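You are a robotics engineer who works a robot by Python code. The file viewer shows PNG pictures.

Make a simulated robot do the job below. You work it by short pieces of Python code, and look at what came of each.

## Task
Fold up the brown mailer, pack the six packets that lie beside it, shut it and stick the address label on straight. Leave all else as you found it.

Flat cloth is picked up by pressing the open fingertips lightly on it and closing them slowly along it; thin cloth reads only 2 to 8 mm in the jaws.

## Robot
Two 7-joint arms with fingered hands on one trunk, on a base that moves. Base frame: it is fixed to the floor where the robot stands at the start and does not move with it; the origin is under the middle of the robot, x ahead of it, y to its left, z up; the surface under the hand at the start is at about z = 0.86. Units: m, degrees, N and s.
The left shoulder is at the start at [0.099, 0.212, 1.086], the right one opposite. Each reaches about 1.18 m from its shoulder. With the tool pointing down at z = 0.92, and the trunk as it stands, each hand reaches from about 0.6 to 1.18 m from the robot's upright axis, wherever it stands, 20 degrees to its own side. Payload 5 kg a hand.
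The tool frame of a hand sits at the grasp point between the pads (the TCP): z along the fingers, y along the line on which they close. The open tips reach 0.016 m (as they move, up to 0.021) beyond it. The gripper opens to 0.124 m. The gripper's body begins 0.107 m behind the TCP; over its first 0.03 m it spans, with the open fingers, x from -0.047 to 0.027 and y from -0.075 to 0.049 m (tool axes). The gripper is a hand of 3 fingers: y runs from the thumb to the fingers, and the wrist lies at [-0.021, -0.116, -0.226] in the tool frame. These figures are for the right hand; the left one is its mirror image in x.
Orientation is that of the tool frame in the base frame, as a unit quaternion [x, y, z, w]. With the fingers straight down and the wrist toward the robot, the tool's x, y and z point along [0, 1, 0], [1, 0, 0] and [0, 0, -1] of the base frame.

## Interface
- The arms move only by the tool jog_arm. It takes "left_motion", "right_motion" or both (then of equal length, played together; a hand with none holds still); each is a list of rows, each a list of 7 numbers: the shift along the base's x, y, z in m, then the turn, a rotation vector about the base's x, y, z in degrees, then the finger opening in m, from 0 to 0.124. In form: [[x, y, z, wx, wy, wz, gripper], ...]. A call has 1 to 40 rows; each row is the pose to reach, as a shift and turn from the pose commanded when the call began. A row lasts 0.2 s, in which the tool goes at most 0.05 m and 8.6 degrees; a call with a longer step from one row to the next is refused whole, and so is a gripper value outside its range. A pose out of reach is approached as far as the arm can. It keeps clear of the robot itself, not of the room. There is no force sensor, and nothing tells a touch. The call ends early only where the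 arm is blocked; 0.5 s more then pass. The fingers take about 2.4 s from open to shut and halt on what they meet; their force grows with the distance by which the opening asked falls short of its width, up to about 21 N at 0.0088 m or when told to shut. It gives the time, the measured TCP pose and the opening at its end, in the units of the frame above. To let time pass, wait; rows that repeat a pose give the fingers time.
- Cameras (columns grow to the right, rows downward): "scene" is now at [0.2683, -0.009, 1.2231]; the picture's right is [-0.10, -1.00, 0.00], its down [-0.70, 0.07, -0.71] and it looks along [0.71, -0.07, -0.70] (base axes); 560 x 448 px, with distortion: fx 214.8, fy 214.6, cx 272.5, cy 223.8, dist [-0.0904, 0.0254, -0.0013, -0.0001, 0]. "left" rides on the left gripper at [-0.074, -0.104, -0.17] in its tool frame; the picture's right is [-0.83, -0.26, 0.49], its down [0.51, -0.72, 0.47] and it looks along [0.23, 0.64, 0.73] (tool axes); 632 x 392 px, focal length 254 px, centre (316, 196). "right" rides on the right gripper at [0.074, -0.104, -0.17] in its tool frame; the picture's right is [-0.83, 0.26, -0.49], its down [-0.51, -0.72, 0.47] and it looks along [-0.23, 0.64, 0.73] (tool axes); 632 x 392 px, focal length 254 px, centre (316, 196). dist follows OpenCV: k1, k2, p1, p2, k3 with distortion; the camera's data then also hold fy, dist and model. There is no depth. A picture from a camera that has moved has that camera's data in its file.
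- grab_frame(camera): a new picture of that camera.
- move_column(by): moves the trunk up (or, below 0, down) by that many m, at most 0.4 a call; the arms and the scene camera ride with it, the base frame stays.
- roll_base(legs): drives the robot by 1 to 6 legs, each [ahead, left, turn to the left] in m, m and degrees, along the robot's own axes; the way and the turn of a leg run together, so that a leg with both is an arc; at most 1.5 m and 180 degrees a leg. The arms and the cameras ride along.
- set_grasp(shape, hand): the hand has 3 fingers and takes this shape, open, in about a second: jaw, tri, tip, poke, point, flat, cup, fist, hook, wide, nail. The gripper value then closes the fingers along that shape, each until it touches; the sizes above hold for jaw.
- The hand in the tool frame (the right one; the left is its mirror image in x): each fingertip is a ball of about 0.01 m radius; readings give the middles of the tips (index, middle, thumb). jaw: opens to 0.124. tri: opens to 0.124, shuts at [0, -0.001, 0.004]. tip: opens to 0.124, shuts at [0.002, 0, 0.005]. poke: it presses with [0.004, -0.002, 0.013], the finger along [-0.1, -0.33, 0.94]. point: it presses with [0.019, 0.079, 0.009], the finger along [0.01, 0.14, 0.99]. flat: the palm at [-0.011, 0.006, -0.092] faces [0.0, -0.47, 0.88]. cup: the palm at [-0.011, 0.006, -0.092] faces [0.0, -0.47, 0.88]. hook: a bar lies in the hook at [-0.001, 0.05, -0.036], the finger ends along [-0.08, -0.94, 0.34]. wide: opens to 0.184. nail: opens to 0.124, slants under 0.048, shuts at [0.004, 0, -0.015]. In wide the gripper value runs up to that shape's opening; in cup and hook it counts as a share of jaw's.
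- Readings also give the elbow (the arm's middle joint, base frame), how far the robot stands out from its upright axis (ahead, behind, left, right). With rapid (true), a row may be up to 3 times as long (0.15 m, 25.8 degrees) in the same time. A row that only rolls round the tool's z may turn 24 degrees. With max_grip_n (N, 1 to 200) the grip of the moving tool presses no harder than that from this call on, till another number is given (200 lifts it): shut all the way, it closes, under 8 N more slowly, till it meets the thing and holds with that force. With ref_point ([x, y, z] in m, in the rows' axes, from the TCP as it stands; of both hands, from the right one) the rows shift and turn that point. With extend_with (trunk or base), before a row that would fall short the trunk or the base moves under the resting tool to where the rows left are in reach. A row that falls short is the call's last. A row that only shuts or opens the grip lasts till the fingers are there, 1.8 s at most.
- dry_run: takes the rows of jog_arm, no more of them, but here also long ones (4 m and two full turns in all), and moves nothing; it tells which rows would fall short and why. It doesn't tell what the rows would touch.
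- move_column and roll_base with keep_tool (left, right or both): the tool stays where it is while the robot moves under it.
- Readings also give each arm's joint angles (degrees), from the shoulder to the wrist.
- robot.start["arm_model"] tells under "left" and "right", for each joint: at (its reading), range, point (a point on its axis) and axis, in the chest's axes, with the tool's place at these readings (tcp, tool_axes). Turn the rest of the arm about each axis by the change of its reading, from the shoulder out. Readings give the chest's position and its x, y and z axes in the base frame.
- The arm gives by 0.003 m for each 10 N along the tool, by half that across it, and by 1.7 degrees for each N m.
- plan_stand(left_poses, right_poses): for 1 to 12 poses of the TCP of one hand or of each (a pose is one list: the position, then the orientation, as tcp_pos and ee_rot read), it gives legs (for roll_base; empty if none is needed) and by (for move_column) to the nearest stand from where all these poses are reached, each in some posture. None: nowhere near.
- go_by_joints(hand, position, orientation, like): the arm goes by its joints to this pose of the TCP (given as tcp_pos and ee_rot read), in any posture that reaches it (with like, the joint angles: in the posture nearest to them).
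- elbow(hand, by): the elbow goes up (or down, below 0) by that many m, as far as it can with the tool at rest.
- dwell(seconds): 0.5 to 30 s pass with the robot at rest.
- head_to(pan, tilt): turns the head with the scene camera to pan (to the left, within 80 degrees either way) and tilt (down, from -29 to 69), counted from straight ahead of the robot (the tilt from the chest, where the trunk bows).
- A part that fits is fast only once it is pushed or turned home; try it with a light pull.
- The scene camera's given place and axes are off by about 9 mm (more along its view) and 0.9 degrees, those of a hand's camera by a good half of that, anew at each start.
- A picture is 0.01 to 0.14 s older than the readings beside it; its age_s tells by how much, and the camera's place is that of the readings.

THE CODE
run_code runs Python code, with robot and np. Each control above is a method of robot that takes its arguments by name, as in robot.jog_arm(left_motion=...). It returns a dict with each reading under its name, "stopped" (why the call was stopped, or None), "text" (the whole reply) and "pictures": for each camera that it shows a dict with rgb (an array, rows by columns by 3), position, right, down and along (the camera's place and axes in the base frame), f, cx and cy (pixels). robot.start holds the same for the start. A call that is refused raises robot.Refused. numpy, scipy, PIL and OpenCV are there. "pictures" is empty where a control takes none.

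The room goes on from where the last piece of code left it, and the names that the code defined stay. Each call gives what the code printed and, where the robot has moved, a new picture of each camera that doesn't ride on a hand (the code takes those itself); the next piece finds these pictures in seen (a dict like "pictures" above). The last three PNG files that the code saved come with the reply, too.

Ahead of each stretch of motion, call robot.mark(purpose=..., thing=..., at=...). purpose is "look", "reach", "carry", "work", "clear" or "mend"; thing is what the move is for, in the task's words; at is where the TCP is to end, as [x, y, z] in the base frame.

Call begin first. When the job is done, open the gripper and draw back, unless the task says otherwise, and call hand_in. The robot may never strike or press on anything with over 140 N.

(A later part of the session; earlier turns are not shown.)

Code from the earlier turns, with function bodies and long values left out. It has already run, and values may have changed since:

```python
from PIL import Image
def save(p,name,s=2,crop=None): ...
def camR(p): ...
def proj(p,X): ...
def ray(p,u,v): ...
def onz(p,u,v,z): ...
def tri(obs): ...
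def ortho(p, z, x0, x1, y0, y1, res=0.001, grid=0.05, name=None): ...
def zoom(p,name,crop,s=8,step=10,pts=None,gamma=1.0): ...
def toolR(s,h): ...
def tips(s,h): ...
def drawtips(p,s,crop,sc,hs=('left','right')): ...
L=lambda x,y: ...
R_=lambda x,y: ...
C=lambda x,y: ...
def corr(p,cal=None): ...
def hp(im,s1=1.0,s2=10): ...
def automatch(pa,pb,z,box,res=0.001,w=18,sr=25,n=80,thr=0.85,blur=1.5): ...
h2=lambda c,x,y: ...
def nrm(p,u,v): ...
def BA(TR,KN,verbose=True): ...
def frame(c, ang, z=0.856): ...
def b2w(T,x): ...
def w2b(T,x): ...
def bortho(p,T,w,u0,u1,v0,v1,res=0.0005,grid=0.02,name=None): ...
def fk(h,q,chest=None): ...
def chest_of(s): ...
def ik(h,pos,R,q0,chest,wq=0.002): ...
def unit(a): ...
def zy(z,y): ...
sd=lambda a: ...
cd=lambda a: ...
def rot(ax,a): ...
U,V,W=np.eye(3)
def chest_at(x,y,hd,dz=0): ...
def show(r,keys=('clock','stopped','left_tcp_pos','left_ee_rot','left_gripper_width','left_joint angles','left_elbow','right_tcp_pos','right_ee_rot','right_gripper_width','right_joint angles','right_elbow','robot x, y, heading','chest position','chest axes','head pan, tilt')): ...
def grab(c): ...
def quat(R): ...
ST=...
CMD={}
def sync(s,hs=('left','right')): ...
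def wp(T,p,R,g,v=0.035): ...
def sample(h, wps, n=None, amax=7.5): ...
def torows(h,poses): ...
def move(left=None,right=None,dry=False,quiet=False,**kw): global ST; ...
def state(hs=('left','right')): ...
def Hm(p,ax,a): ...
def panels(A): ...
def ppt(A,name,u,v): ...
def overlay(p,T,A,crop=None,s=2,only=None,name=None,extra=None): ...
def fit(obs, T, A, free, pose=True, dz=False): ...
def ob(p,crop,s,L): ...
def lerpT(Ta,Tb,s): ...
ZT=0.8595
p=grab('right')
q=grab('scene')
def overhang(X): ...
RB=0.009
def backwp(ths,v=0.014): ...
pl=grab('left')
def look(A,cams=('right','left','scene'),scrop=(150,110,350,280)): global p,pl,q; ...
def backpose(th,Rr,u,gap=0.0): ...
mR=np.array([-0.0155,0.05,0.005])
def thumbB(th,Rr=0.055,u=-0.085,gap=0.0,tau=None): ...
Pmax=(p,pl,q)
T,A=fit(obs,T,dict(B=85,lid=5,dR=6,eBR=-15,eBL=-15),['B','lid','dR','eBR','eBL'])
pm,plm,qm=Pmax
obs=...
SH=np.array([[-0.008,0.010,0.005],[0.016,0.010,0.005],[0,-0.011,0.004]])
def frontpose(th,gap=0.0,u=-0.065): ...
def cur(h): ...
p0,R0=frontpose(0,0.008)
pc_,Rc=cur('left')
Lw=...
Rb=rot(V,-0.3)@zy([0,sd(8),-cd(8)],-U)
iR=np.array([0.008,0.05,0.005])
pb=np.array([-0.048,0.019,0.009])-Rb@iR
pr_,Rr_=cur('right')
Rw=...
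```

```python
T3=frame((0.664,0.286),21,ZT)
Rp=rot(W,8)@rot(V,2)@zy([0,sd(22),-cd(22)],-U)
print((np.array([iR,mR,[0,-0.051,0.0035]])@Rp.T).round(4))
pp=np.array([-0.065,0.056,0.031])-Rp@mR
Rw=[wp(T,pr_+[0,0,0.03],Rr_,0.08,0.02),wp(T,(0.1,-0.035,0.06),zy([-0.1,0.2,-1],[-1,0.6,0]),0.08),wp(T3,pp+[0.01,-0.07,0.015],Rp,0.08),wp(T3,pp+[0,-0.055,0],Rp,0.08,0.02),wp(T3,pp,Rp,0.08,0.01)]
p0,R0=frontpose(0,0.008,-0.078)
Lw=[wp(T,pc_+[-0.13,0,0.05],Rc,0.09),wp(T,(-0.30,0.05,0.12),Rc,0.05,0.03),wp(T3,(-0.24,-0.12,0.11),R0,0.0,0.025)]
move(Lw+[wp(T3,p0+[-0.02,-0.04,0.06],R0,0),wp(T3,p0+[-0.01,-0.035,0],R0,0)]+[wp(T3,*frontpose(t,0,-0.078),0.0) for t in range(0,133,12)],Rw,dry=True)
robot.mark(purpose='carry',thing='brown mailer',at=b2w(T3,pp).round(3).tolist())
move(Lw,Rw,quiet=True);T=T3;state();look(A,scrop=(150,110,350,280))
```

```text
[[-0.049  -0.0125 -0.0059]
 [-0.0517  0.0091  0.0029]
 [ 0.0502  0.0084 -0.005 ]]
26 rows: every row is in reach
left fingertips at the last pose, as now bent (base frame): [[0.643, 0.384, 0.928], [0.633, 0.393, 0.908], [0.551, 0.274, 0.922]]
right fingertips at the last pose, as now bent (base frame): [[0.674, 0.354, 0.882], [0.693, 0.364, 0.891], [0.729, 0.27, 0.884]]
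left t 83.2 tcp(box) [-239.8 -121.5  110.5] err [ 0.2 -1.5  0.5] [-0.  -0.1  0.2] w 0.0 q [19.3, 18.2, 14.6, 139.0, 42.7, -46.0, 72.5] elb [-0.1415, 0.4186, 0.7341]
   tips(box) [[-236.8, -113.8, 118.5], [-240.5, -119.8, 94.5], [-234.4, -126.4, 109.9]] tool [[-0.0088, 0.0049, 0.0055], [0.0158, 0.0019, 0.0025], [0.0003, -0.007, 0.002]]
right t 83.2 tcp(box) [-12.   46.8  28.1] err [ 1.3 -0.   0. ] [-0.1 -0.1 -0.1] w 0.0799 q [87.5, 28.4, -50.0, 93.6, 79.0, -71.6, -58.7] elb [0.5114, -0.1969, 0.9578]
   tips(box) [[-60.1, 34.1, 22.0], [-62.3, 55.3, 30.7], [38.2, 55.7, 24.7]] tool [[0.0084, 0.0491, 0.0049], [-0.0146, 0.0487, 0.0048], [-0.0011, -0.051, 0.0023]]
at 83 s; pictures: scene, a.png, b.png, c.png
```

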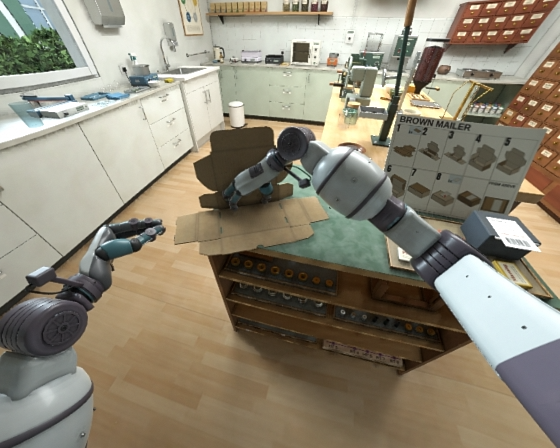

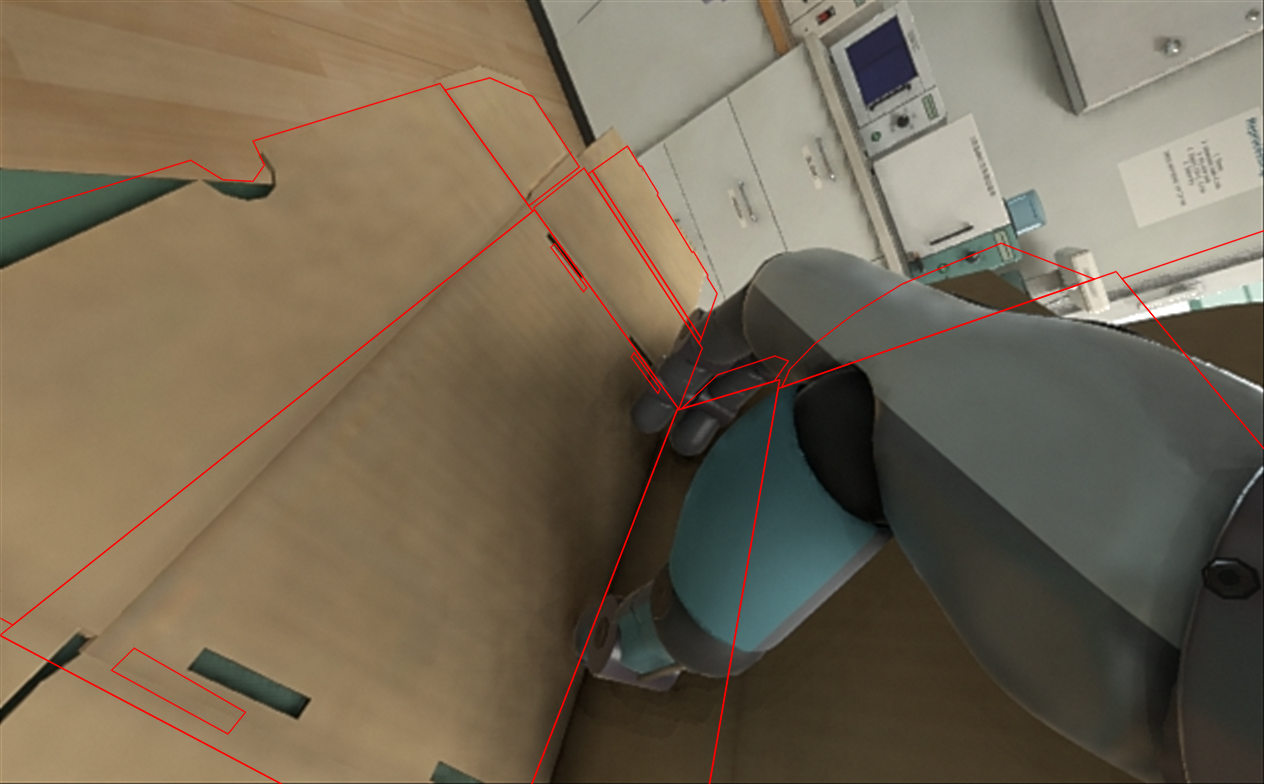

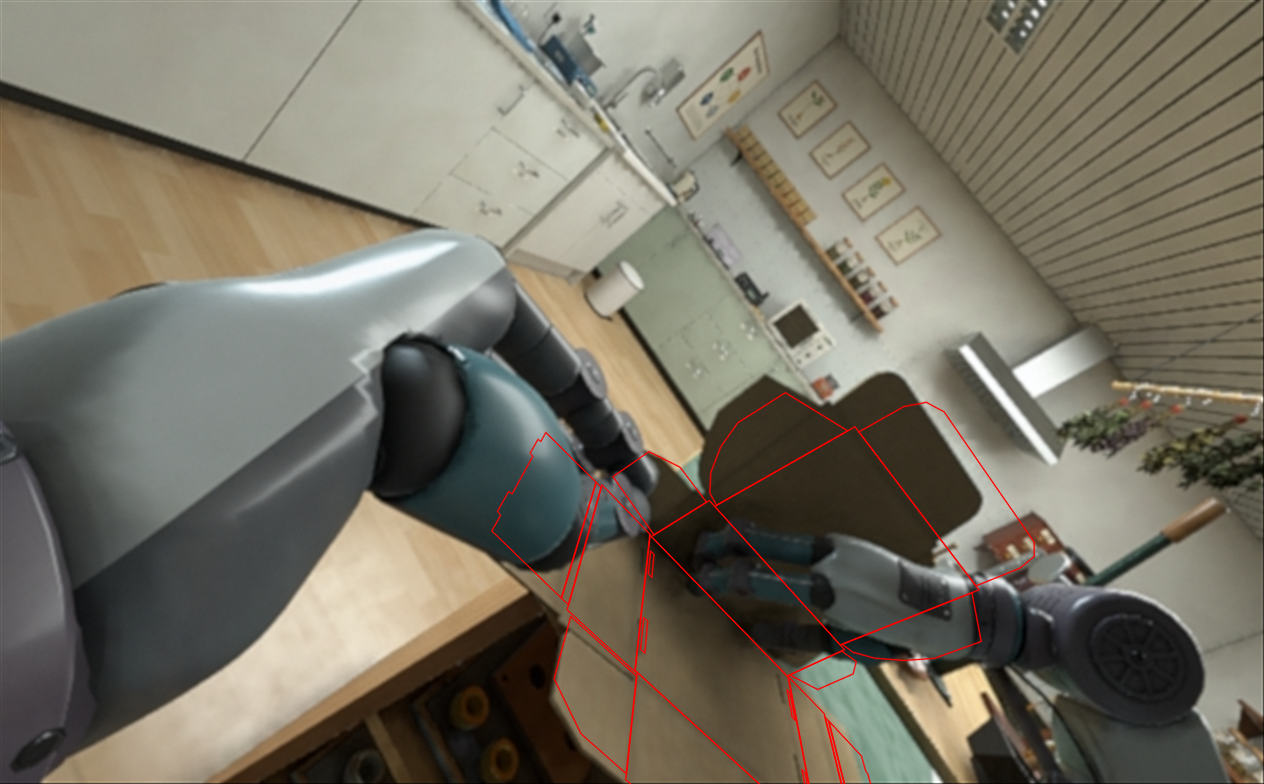

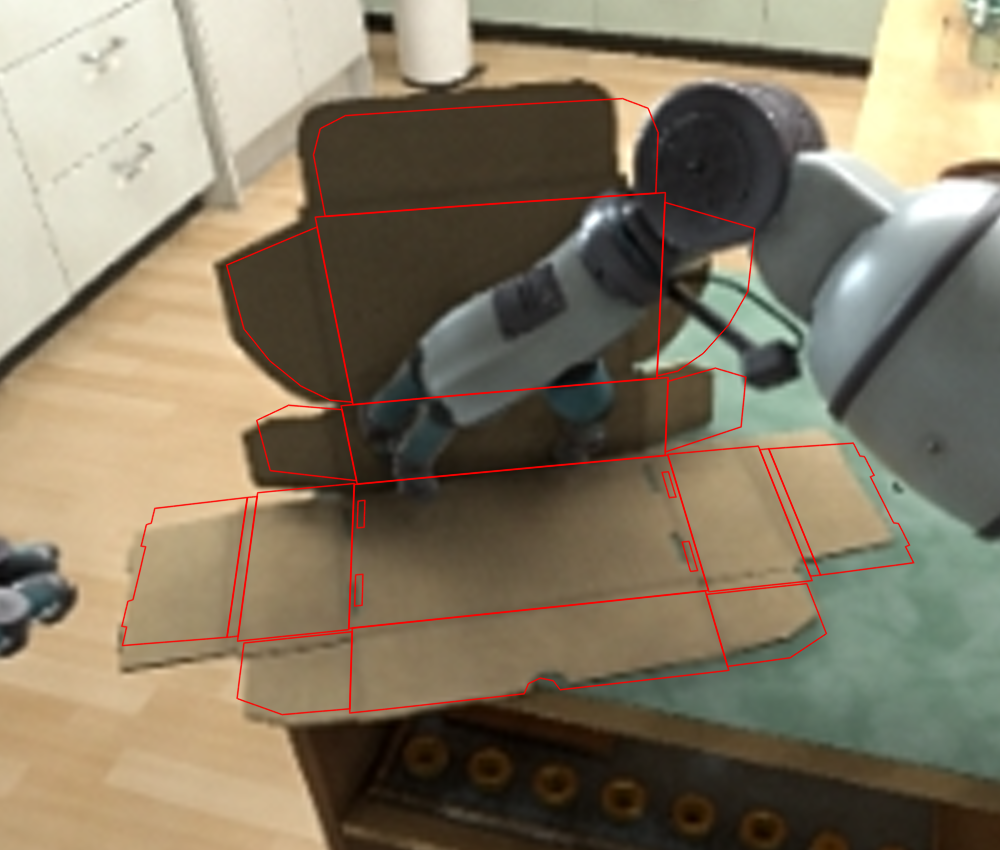

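```python
obs=ob(p,(0,0),2,[(250,683,'base',102.75,-35.5),(565,256,'base',-102.75,-35.5),(203,180,'F',10,-131),(612,128,'iL',-241,-62),(90,637,'base',107,-68),(988,270,'dL',-153,237)])+ob(pl,(0,0),2,[(765,375,'dL',-153,237),(830,399,'lid',-98.5,262)])+ob(q,(150,110),5,[(119,669,'iL',-241,-62),(893,541,'iR',241,-62),(653,476,'base',102.75,35.5),(300,207,'lid',-98.5,262),(243,433,'eBL',-169,112),(255,484,'eBL',-169,70),(215,262,'dL',-153,237),(711,421,'eBR',169,70),(633,369,'lid',98.5,131)])
T,A=fit(obs,T,A,['B','lid','eBR','eBL']);
print(w2b(T,tips(ST,'right')).round(3))
for n,pt in dict(a=(-.09,-.118),b=(-.07,-.118),c=(-.05,-.118),baseFL=(-.108,-.067),baseBL=(-.108,.067)).items(): print(n,overhang(b2w(T,[*pt,0])))
```

```text
pose [664.1 295.6  25.1 859.5] {'B': 64.8, 'lid': 26.9, 'eBR': -24.1, 'eBL': -25.5} res [0.9, 1.4, 2.1, 0.1, 0.4, -2.4, 2.8, -1.1, -1.9, 0.2, 1.5, -0.4, -0.9, -1.2, -0.7, 2.1, -1.6, -1.2, 0.3, -0.0, -0.9, -0.1, -1.5, 0.6, -0.0, -1.0, -0.0, 0.7, -1.7, -0.4, -0.1, 0.9, -1.8, -2.3]
[[-0.049  0.034  0.022]
 [-0.05   0.055  0.031]
 [ 0.051  0.049  0.025]]
a (-116, 35)
b (-133, 25)
c (-151, 16)
baseFL (-76, -3)
baseBL (-14, -122)
at 83 s; pictures: none, as the robot has not moved
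```

```python
_,A2=fit(obs,T,{**A,'lid':4},['B','eBR','eBL'],pose=False)
Image.fromarray(np.hstack([overlay(pl,T,a,(320,170,520,360),3.4) for a in (A,A2)])).save('a.png')
Image.fromarray(np.hstack([overlay(q,T,a,(180,115,310,225),5.3) for a in (A,A2)])).save('b.png')
zoom(p,'c.png',(240,190,480,392),5,gamma=0.45);
```

```text
pose [664.1 295.6  25.1 859.5] {'B': 78.7, 'eBR': -22.4, 'eBL': -23.2} res [0.9, 1.4, 2.1, 0.1, 0.4, -2.4, 2.8, -1.1, -1.9, 0.2, 6.7, -0.5, 1.0, -3.2, 0.4, -1.0, -1.6, -1.2, 0.3, -0.0, -0.9, -0.1, -1.7, -1.6, -1.1, -1.5, -0.8, -0.7, -2.0, -2.0, 0.2, -0.4, -0.8, -1.2]
at 83 s; pictures: a.png, b.png, c.png
```

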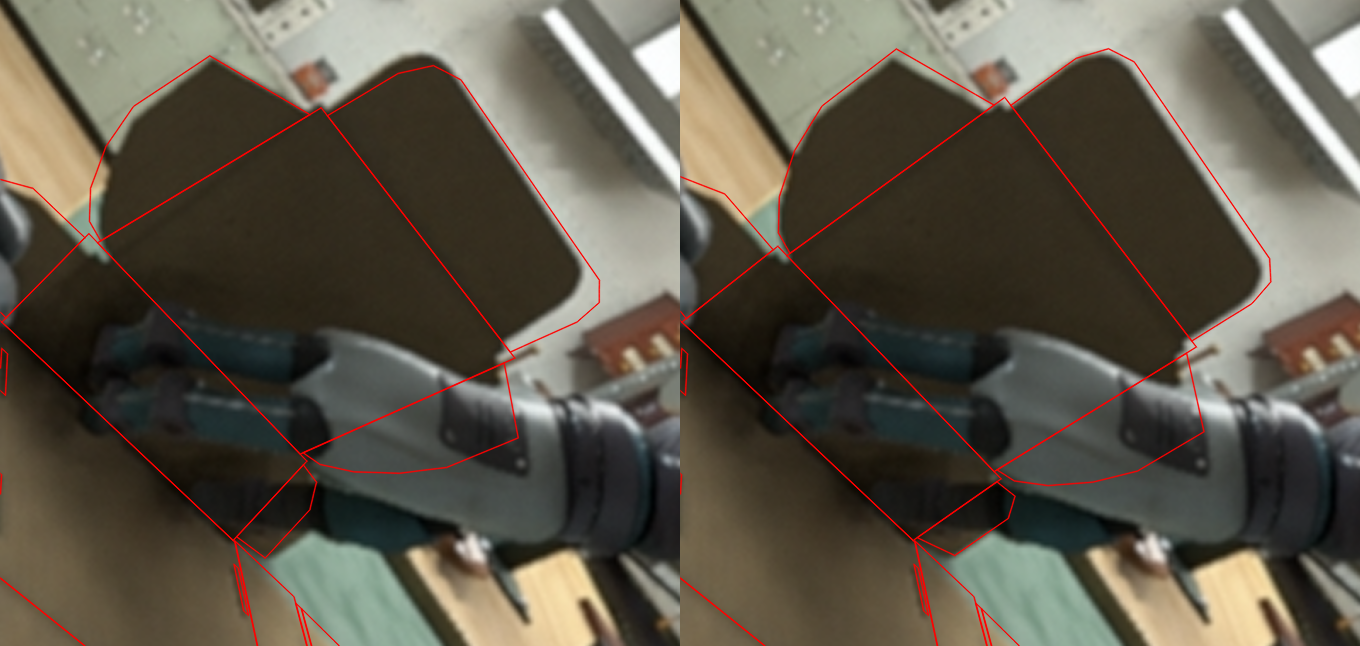

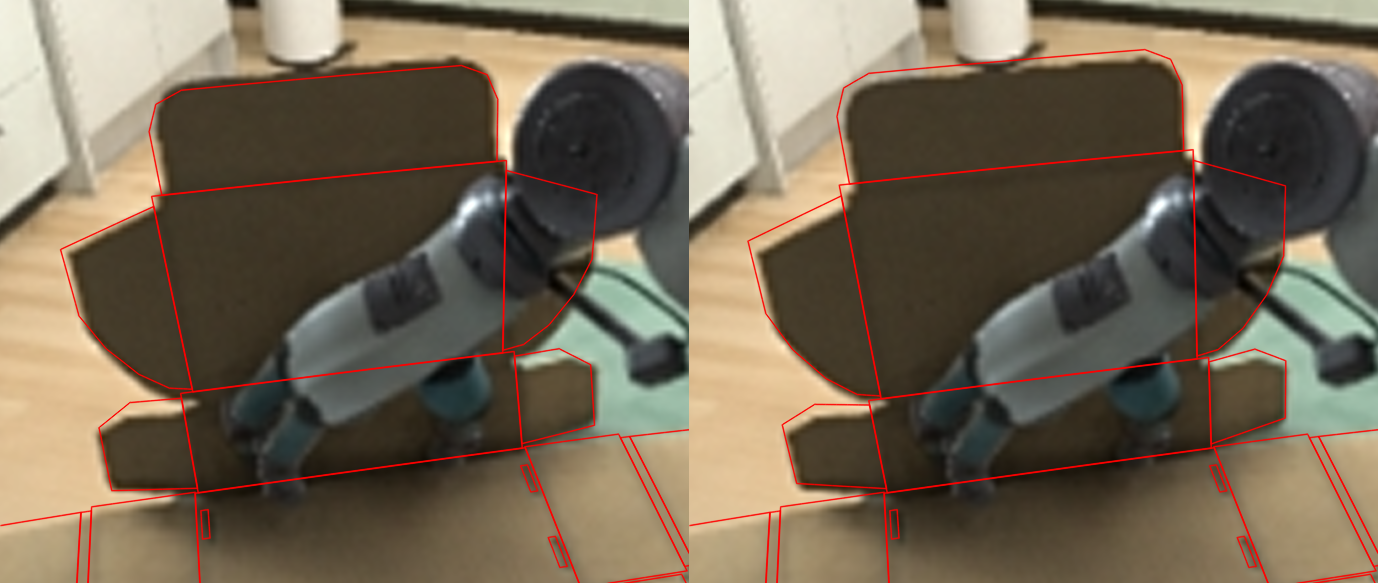

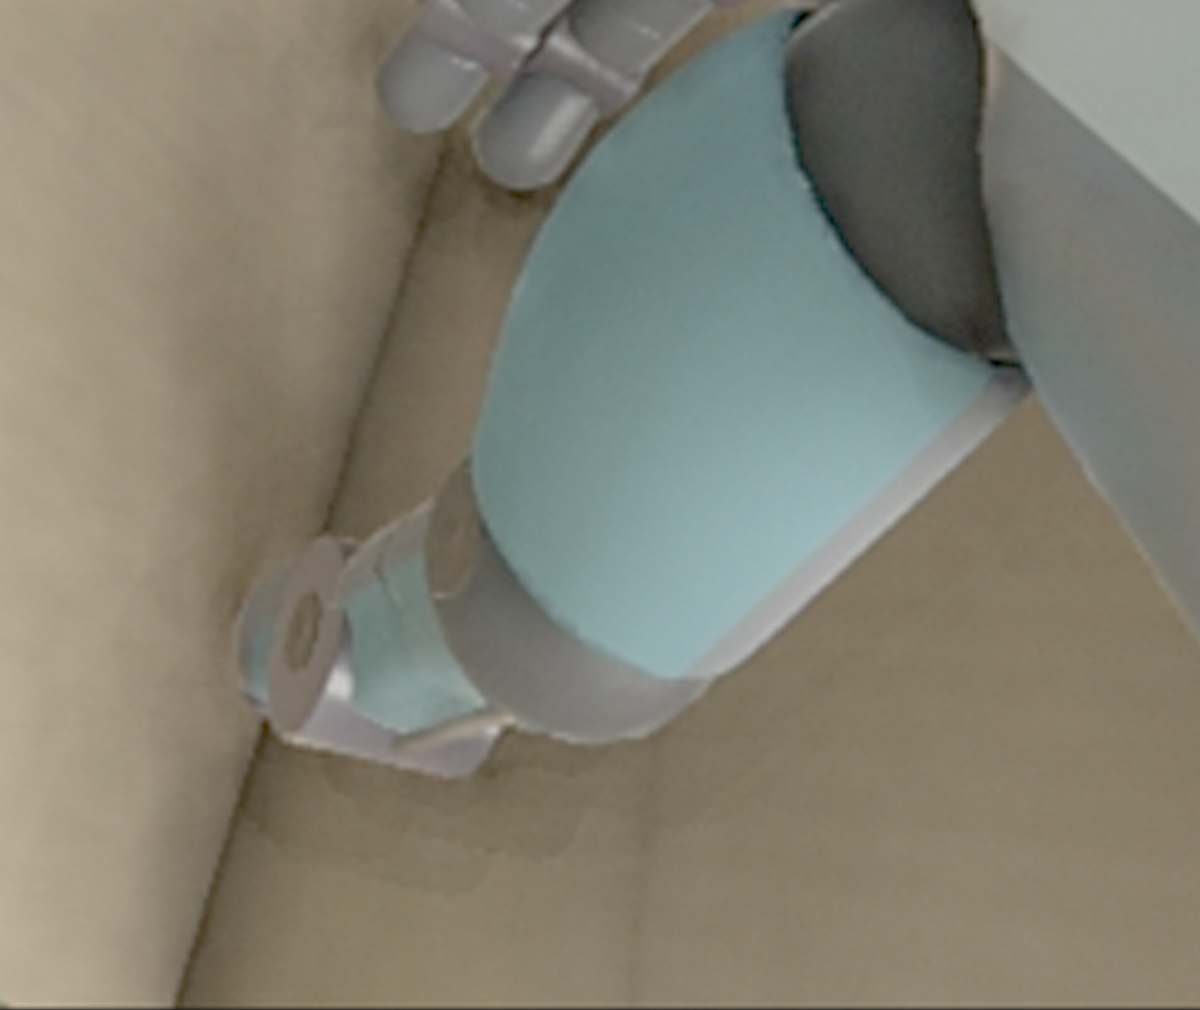

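```python
A=A2
SH=np.array([[-0.0088,0.0049,0.0055],[0.0158,0.002,0.003],[0.0003,-0.007,0.002]])
pb=np.array([-0.058,0.02,0.009])-Rb@iR
p0,R0=frontpose(0,0.008,-0.082);print((p0+SH@R0.T).round(3))
Rw=[wp(T,pb+[0,0.004,0.013],Rb,0.08,0.008),wp(T,pb,Rb,0.08,0.004)]
Lw=[wp(T,p0+[-0.03,-0.045,0.06],R0,0),wp(T,p0+[-0.02,-0.04,0.0],R0,0,0.025),wp(T,p0,R0,0,0.015)]
move(Lw,Rw,dry=True)
robot.mark(purpose='reach',thing='brown mailer',at=b2w(T,p0).round(3).tolist())
move(Lw,Rw);look(A)
```

```text
[[-0.082 -0.117 -0.015]
 [-0.085 -0.123 -0.039]
 [-0.08  -0.13  -0.024]]
10 rows: every row is in reach
left fingertips at the last pose, as now bent (base frame): [[0.522, 0.321, 0.845], [0.516, 0.321, 0.821], [0.513, 0.312, 0.836]]
right fingertips at the last pose, as now bent (base frame): [[0.658, 0.354, 0.869], [0.679, 0.364, 0.872], [0.708, 0.267, 0.873]]
left t 85.7 tcp(box) [ -84.1 -124.6  -22.7] err [0.9 0.1 0.2] [ 0.  -0.  -0.1] w 0.0 q [13.6, 9.6, -10.5, 130.6, 2.6, -27.6, 88.5] elb [-0.1611, 0.3227, 0.7191]
   tips(box) [[-81.1, -116.9, -14.7], [-84.9, -122.8, -38.7], [-78.8, -129.5, -23.3]] tool [[-0.0088, 0.0049, 0.0055], [0.0158, 0.0019, 0.0025], [0.0003, -0.007, 0.002]]
right t 85.7 tcp(box) [-7.5 27.2 21. ] err [ 0.5 -0.1  5.7] [-0.3  0.6 -0. ] w 0.0791 q [90.4, 25.2, -51.7, 87.8, 82.9, -79.8, -50.1] elb [0.5251, -0.1669, 0.9731]
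   tips(box) [[-56.7, 19.5, 15.3], [-56.2, 42.3, 18.4], [43.5, 28.5, 18.6]] tool [[0.0084, 0.0491, 0.0049], [-0.0146, 0.0487, 0.0048], [-0.0011, -0.051, 0.0023]]
at 86 s; pictures: scene, a.png, b.png, c.png
```

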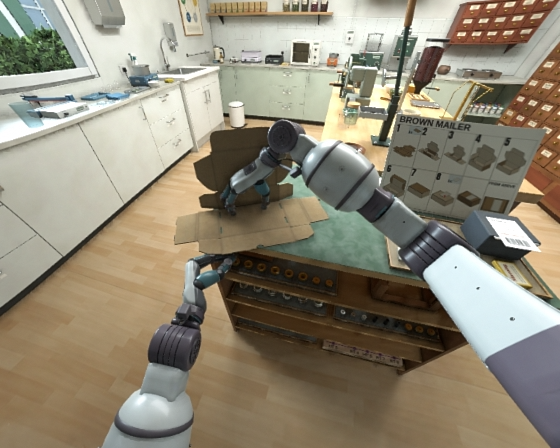

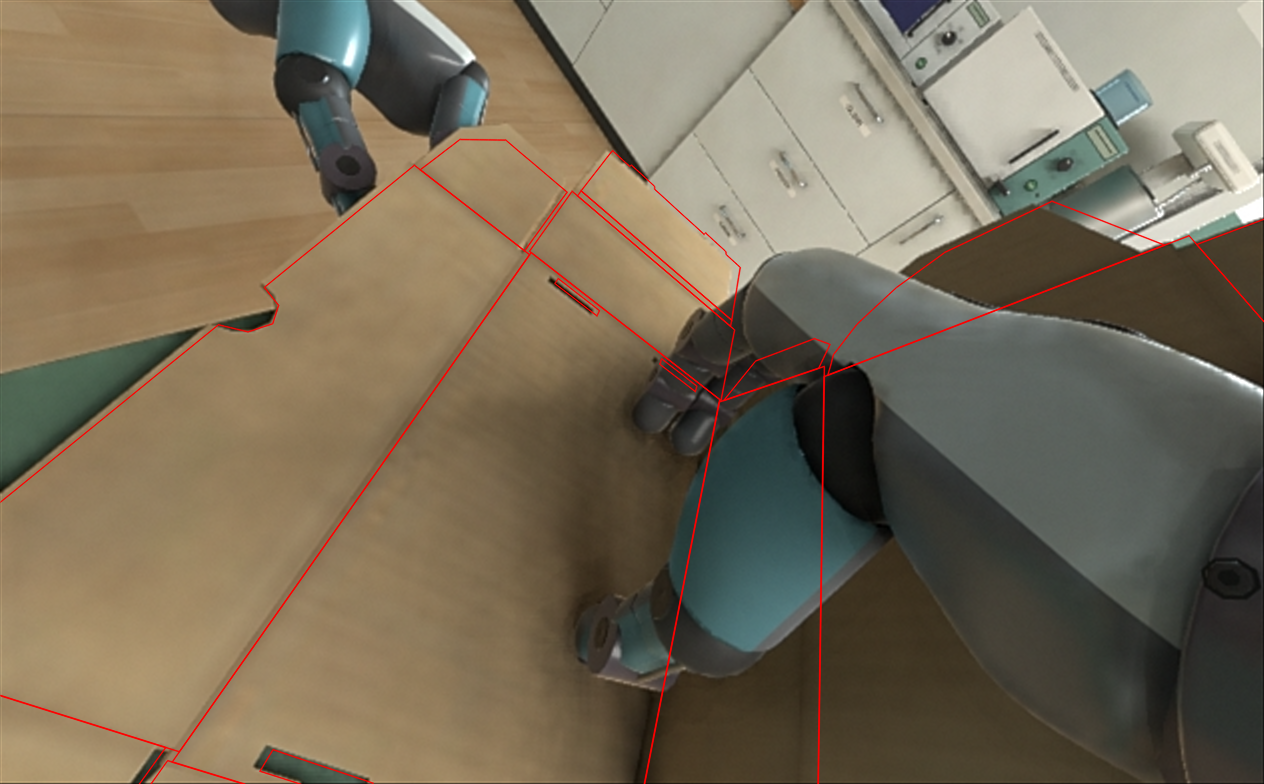

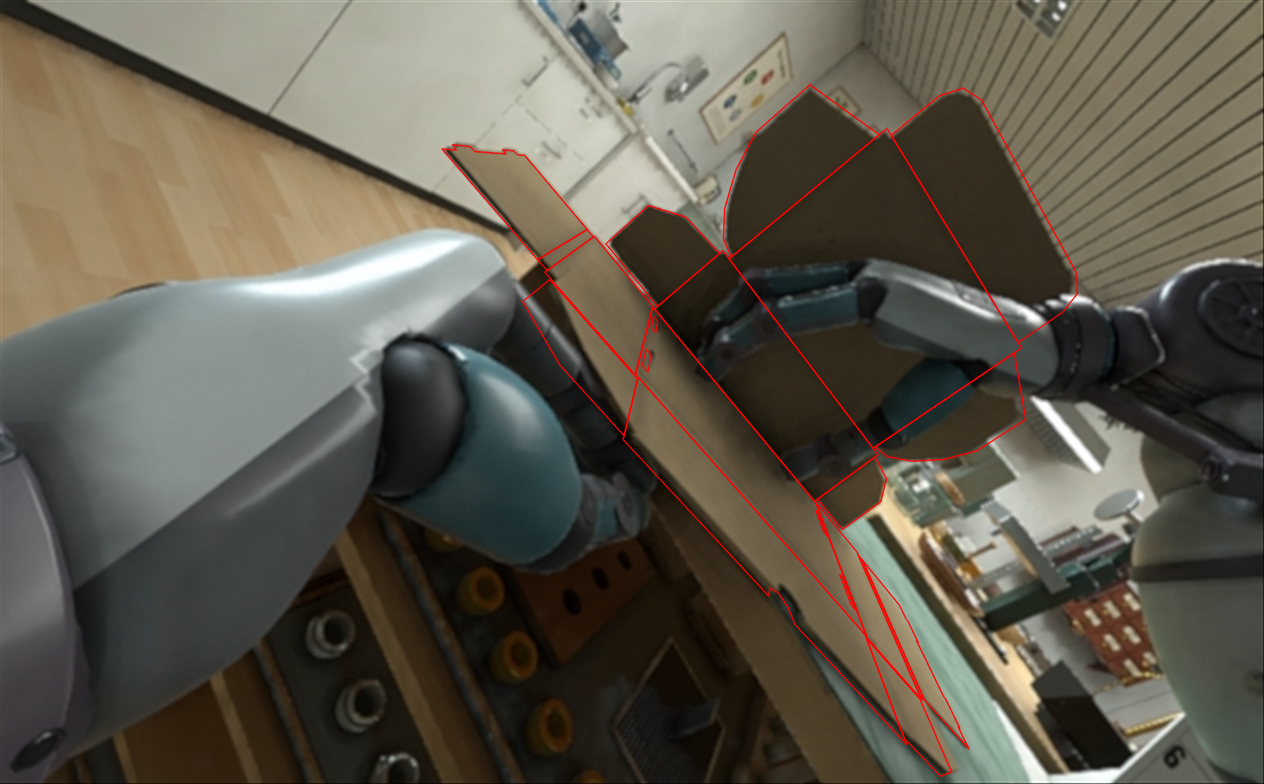

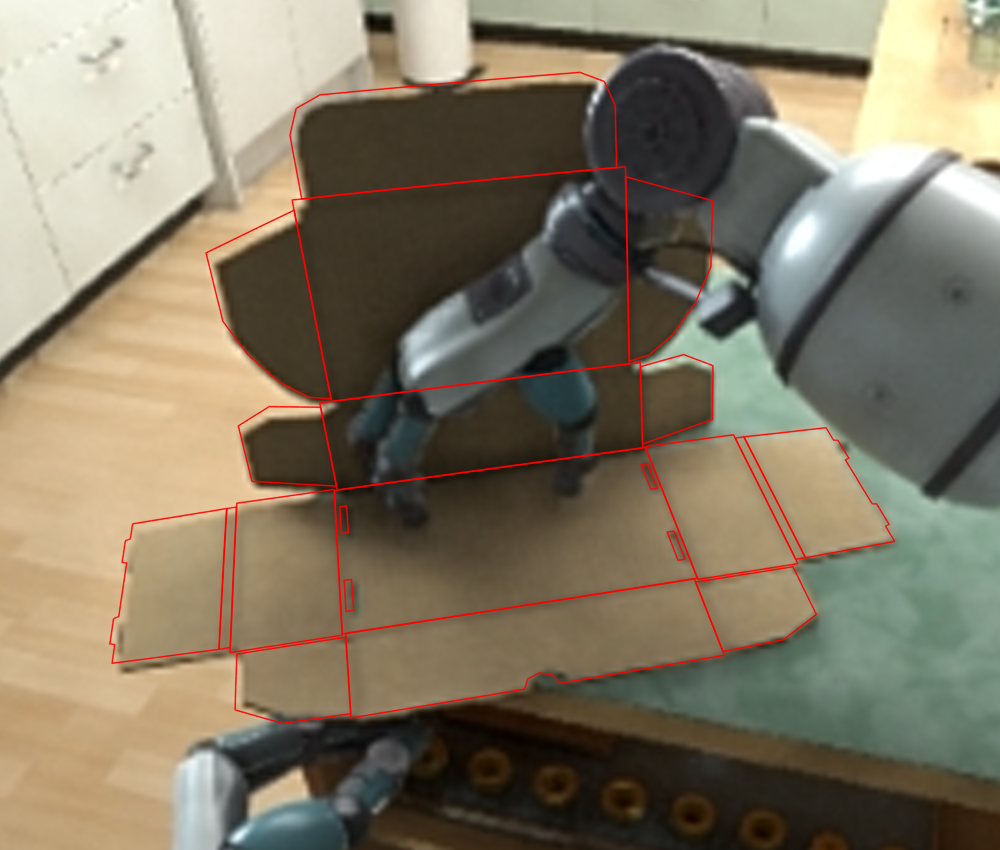

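```python
robot.mark(purpose='work',thing='brown mailer',at=b2w(T,frontpose(132,0,-0.075)[0]).round(3).tolist())
move([wp(T,*frontpose(t,0,np.interp(t,[0,60],[-0.082,-0.072])),0.0,0.009) for t in range(0,133,12)]);state(['right'])
A['F']=132;look(A)
```

```text
left t 89.9 tcp(box) [-65.6 -43.4  63.9] err [-0.3 -2.1  2.2] [0.1 0.2 0.1] w 0.0 q [43.0, 13.0, -17.4, 133.0, 1.2, -78.7, 83.8] elb [0.0558, 0.4153, 0.727]
   tips(box) [[-60.1, -34.2, 67.9], [-71.2, -45.2, 49.7], [-60.6, -48.5, 62.5]] tool [[-0.0088, 0.0049, 0.0055], [0.0149, 0.0014, 0.0035], [0.0003, -0.007, 0.002]]
right t 89.9 tcp(box) [-6.7 26.3 20.9] err [ 1.3 -0.9  5.6] [ 0.   0.4 -0.4] w 0.0809 q [90.8, 25.6, -52.4, 88.0, 83.0, -79.2, -49.7] elb [0.5254, -0.1687, 0.9766]
   tips(box) [[-55.9, 19.1, 15.0], [-55.3, 41.8, 18.3], [44.1, 26.5, 17.1]] tool [[0.0084, 0.0491, 0.0049], [-0.0146, 0.0487, 0.0048], [0.0, -0.0508, 0.0037]]
at 90 s; pictures: scene, a.png, b.png, c.png
```

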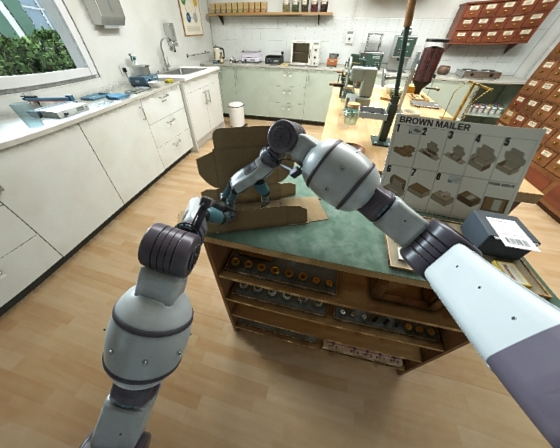

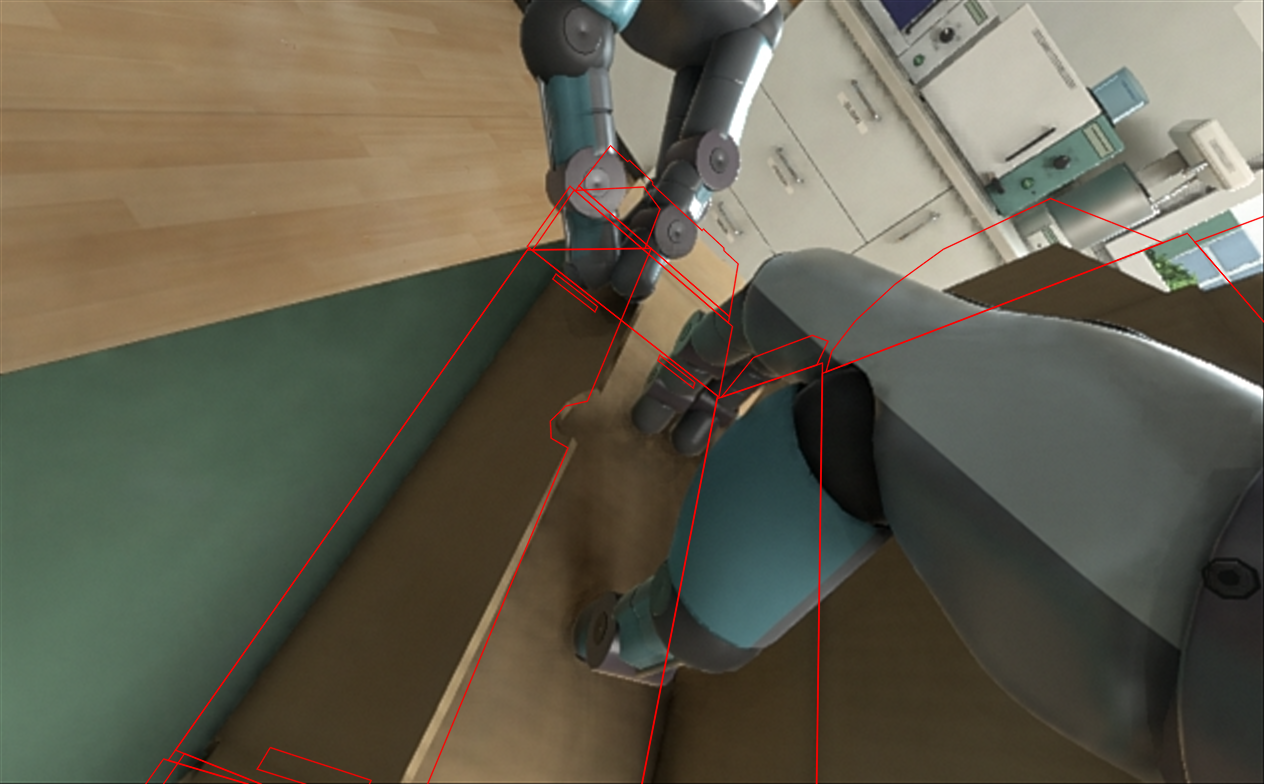

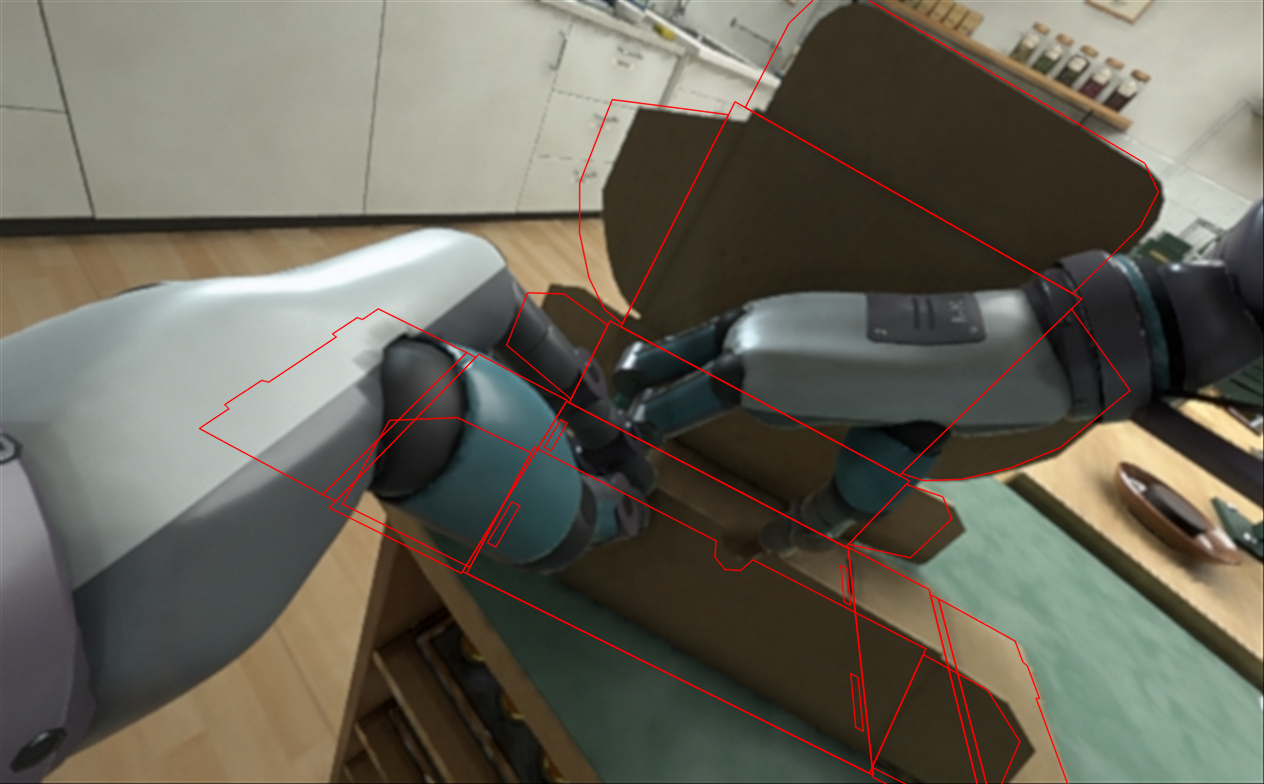

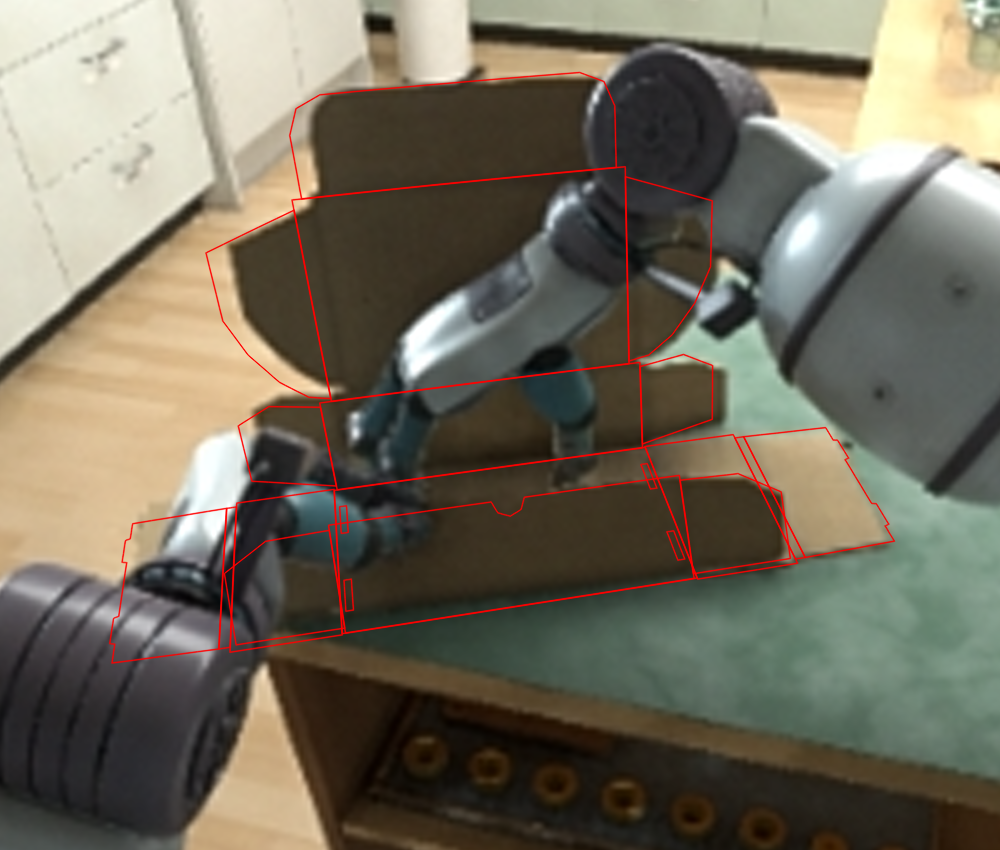

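```python
obs=ob(p,(0,0),2,[(575,440,'F',10,-131),(603,388,'F',-10,-131),(1058,243,'dL',-153,237),(222,748,'base',106,-67)])+ob(pl,(0,0),2,[(753,110,'lid',-98.5,262),(638,108,'dL',-153,237),(1034,750,'eFR',169,-112),(963,528,'eBR',169,112),(920,563,'eBR',169,70),(640,318,'lid',-98.5,131)])+ob(q,(150,110),5,[(893,543,'iR',241,-62),(138,522,'iL',-241,62),(782,567,'eFR',169,-70),(229,245,'dL',-153,237),(726,424,'eBR',169,70)])
T,A=fit(obs,T,{**A,'eFR':10,'dL':8},['B','F','eFR'])
print(w2b(T,tips(ST,'left')).round(3),w2b(T,tips(ST,'right')).round(3))
overlay(p,T,A,name='a.png');overlay(pl,T,A,name='b.png');
```

```text
pose [677.  298.5  21.2 859.5] {'B': 76.9, 'F': 117.0, 'eFR': 2.4} res [2.1, -2.5, -0.6, 0.8, 11.3, -0.9, -7.0, 0.0, 0.9, -1.2, 0.8, -2.2, -0.6, 0.5, -1.4, -2.8, -0.7, -0.8, 0.4, -0.1, 0.0, 0.3, 1.9, -5.6, 0.6, -2.3, -1.0, -2.3, -0.7, -1.4]
[[-0.06  -0.051  0.068]
 [-0.07  -0.063  0.05 ]
 [-0.059 -0.066  0.062]] [[-0.059  0.002  0.015]
 [-0.06   0.025  0.018]
 [ 0.04   0.016  0.017]]
at 90 s; pictures: a.png, b.png
```

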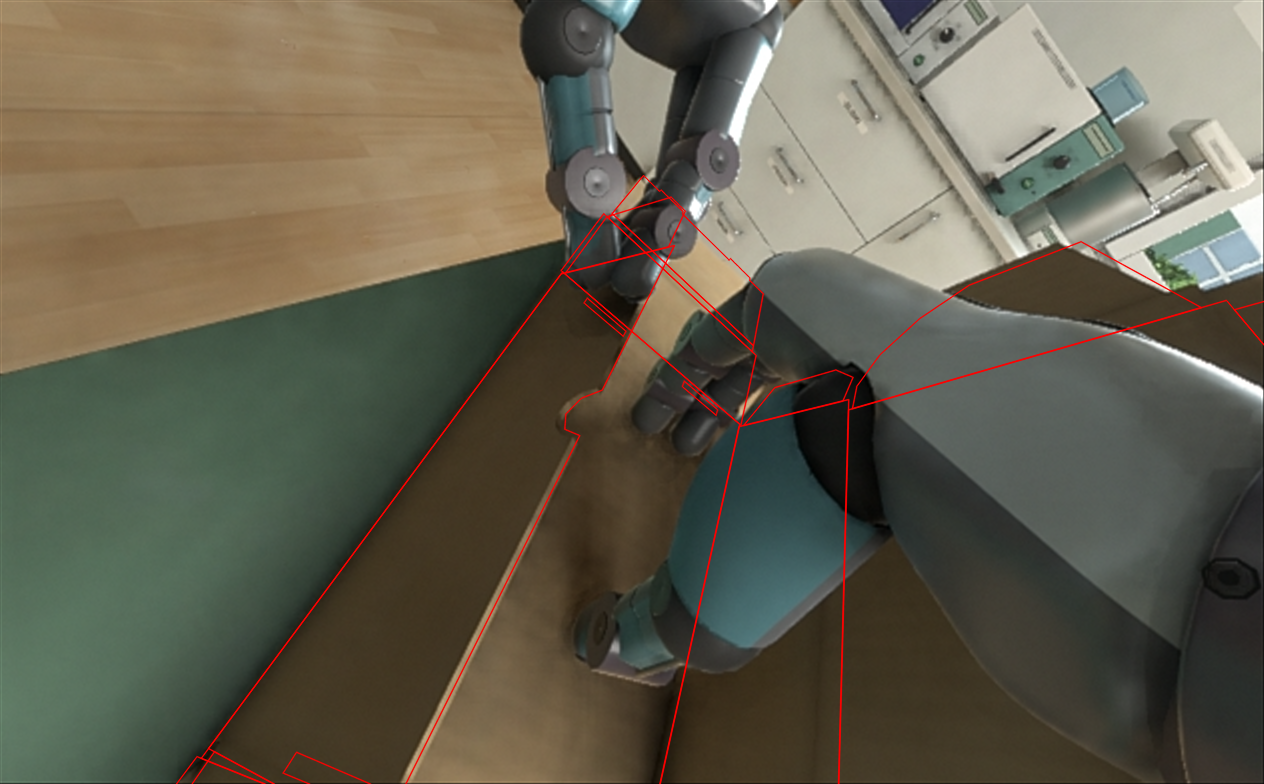

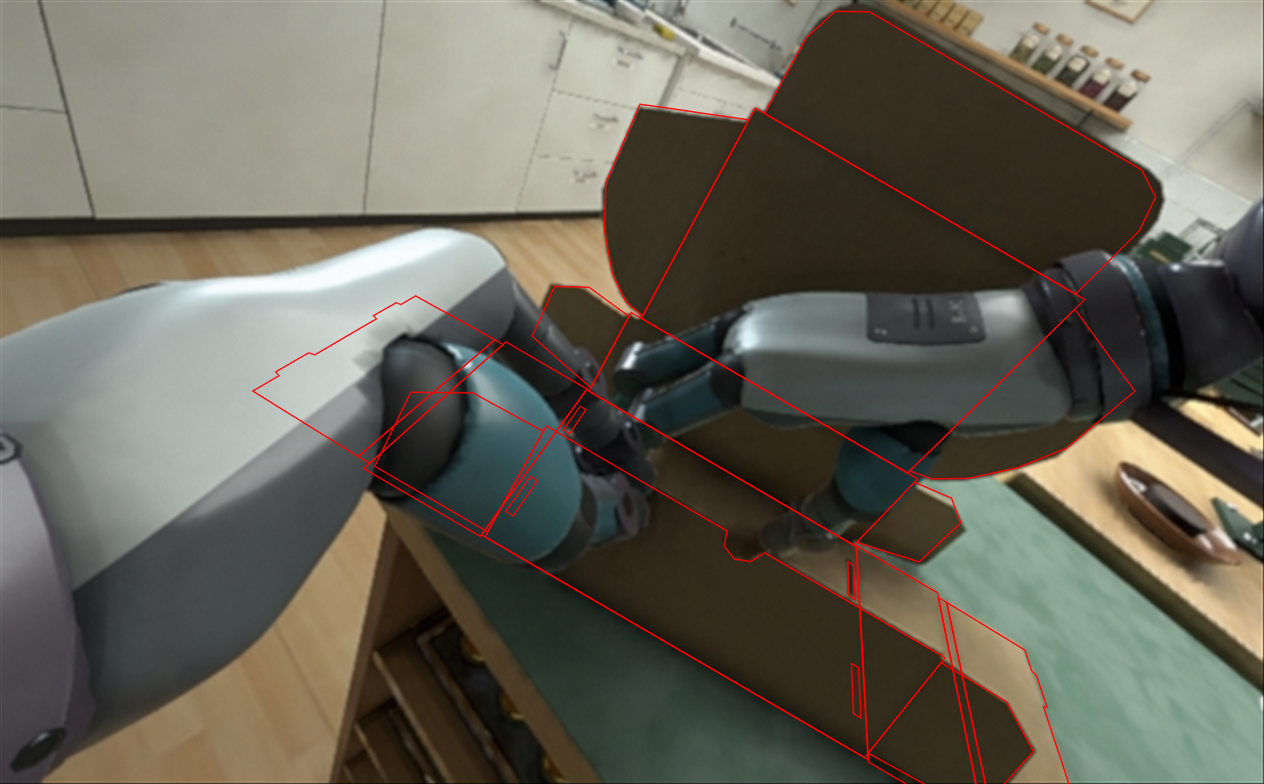

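```python
move([wp(T,*frontpose(t,0,-0.072),0.0,0.006) for t in (122,129,136)]);A['F']=134;look(A,('right','left'));Pm=(p,pl)
r=robot.dwell(seconds=4)
Image.fromarray(overlay(p,T,A)).save('c.png')
move([wp(T,*frontpose(t,0,-0.075),0.0,0.012) for t in (120,100,85,68)]);A['F']=85;look(A,('right','left'))
```

```text
left t 91.2 tcp(box) [-64.9 -40.9  61.2] err [ 0.4 -2.5  1.3] [ 0.  -0.  -0.2] w 0.0 q [45.1, 15.3, -16.3, 129.7, 7.9, -75.5, 81.8] elb [0.065, 0.4441, 0.7351]
   tips(box) [[-59.4, -31.7, 65.3], [-70.5, -42.6, 47.0], [-60.0, -46.0, 59.8]] tool [[-0.0088, 0.0049, 0.0055], [0.0149, 0.0014, 0.0035], [0.0003, -0.007, 0.002]]
left t 97.7 tcp(box) [ -79.6 -107.2   43.7] err [-0.1 -1.4  0.5] [0.1 0.1 0.1] w 0.0 q [28.7, 15.3, -11.6, 136.0, 8.3, -56.6, 84.9] elb [-0.0561, 0.4042, 0.716]
   tips(box) [[-75.1, -98.7, 49.9], [-82.2, -106.9, 29.1], [-73.8, -111.0, 42.2]] tool [[-0.0088, 0.0049, 0.0055], [0.0143, 0.0016, 0.0035], [0.0003, -0.0063, 0.0033]]
at 98 s; pictures: scene, c.png, a.png, b.png
```

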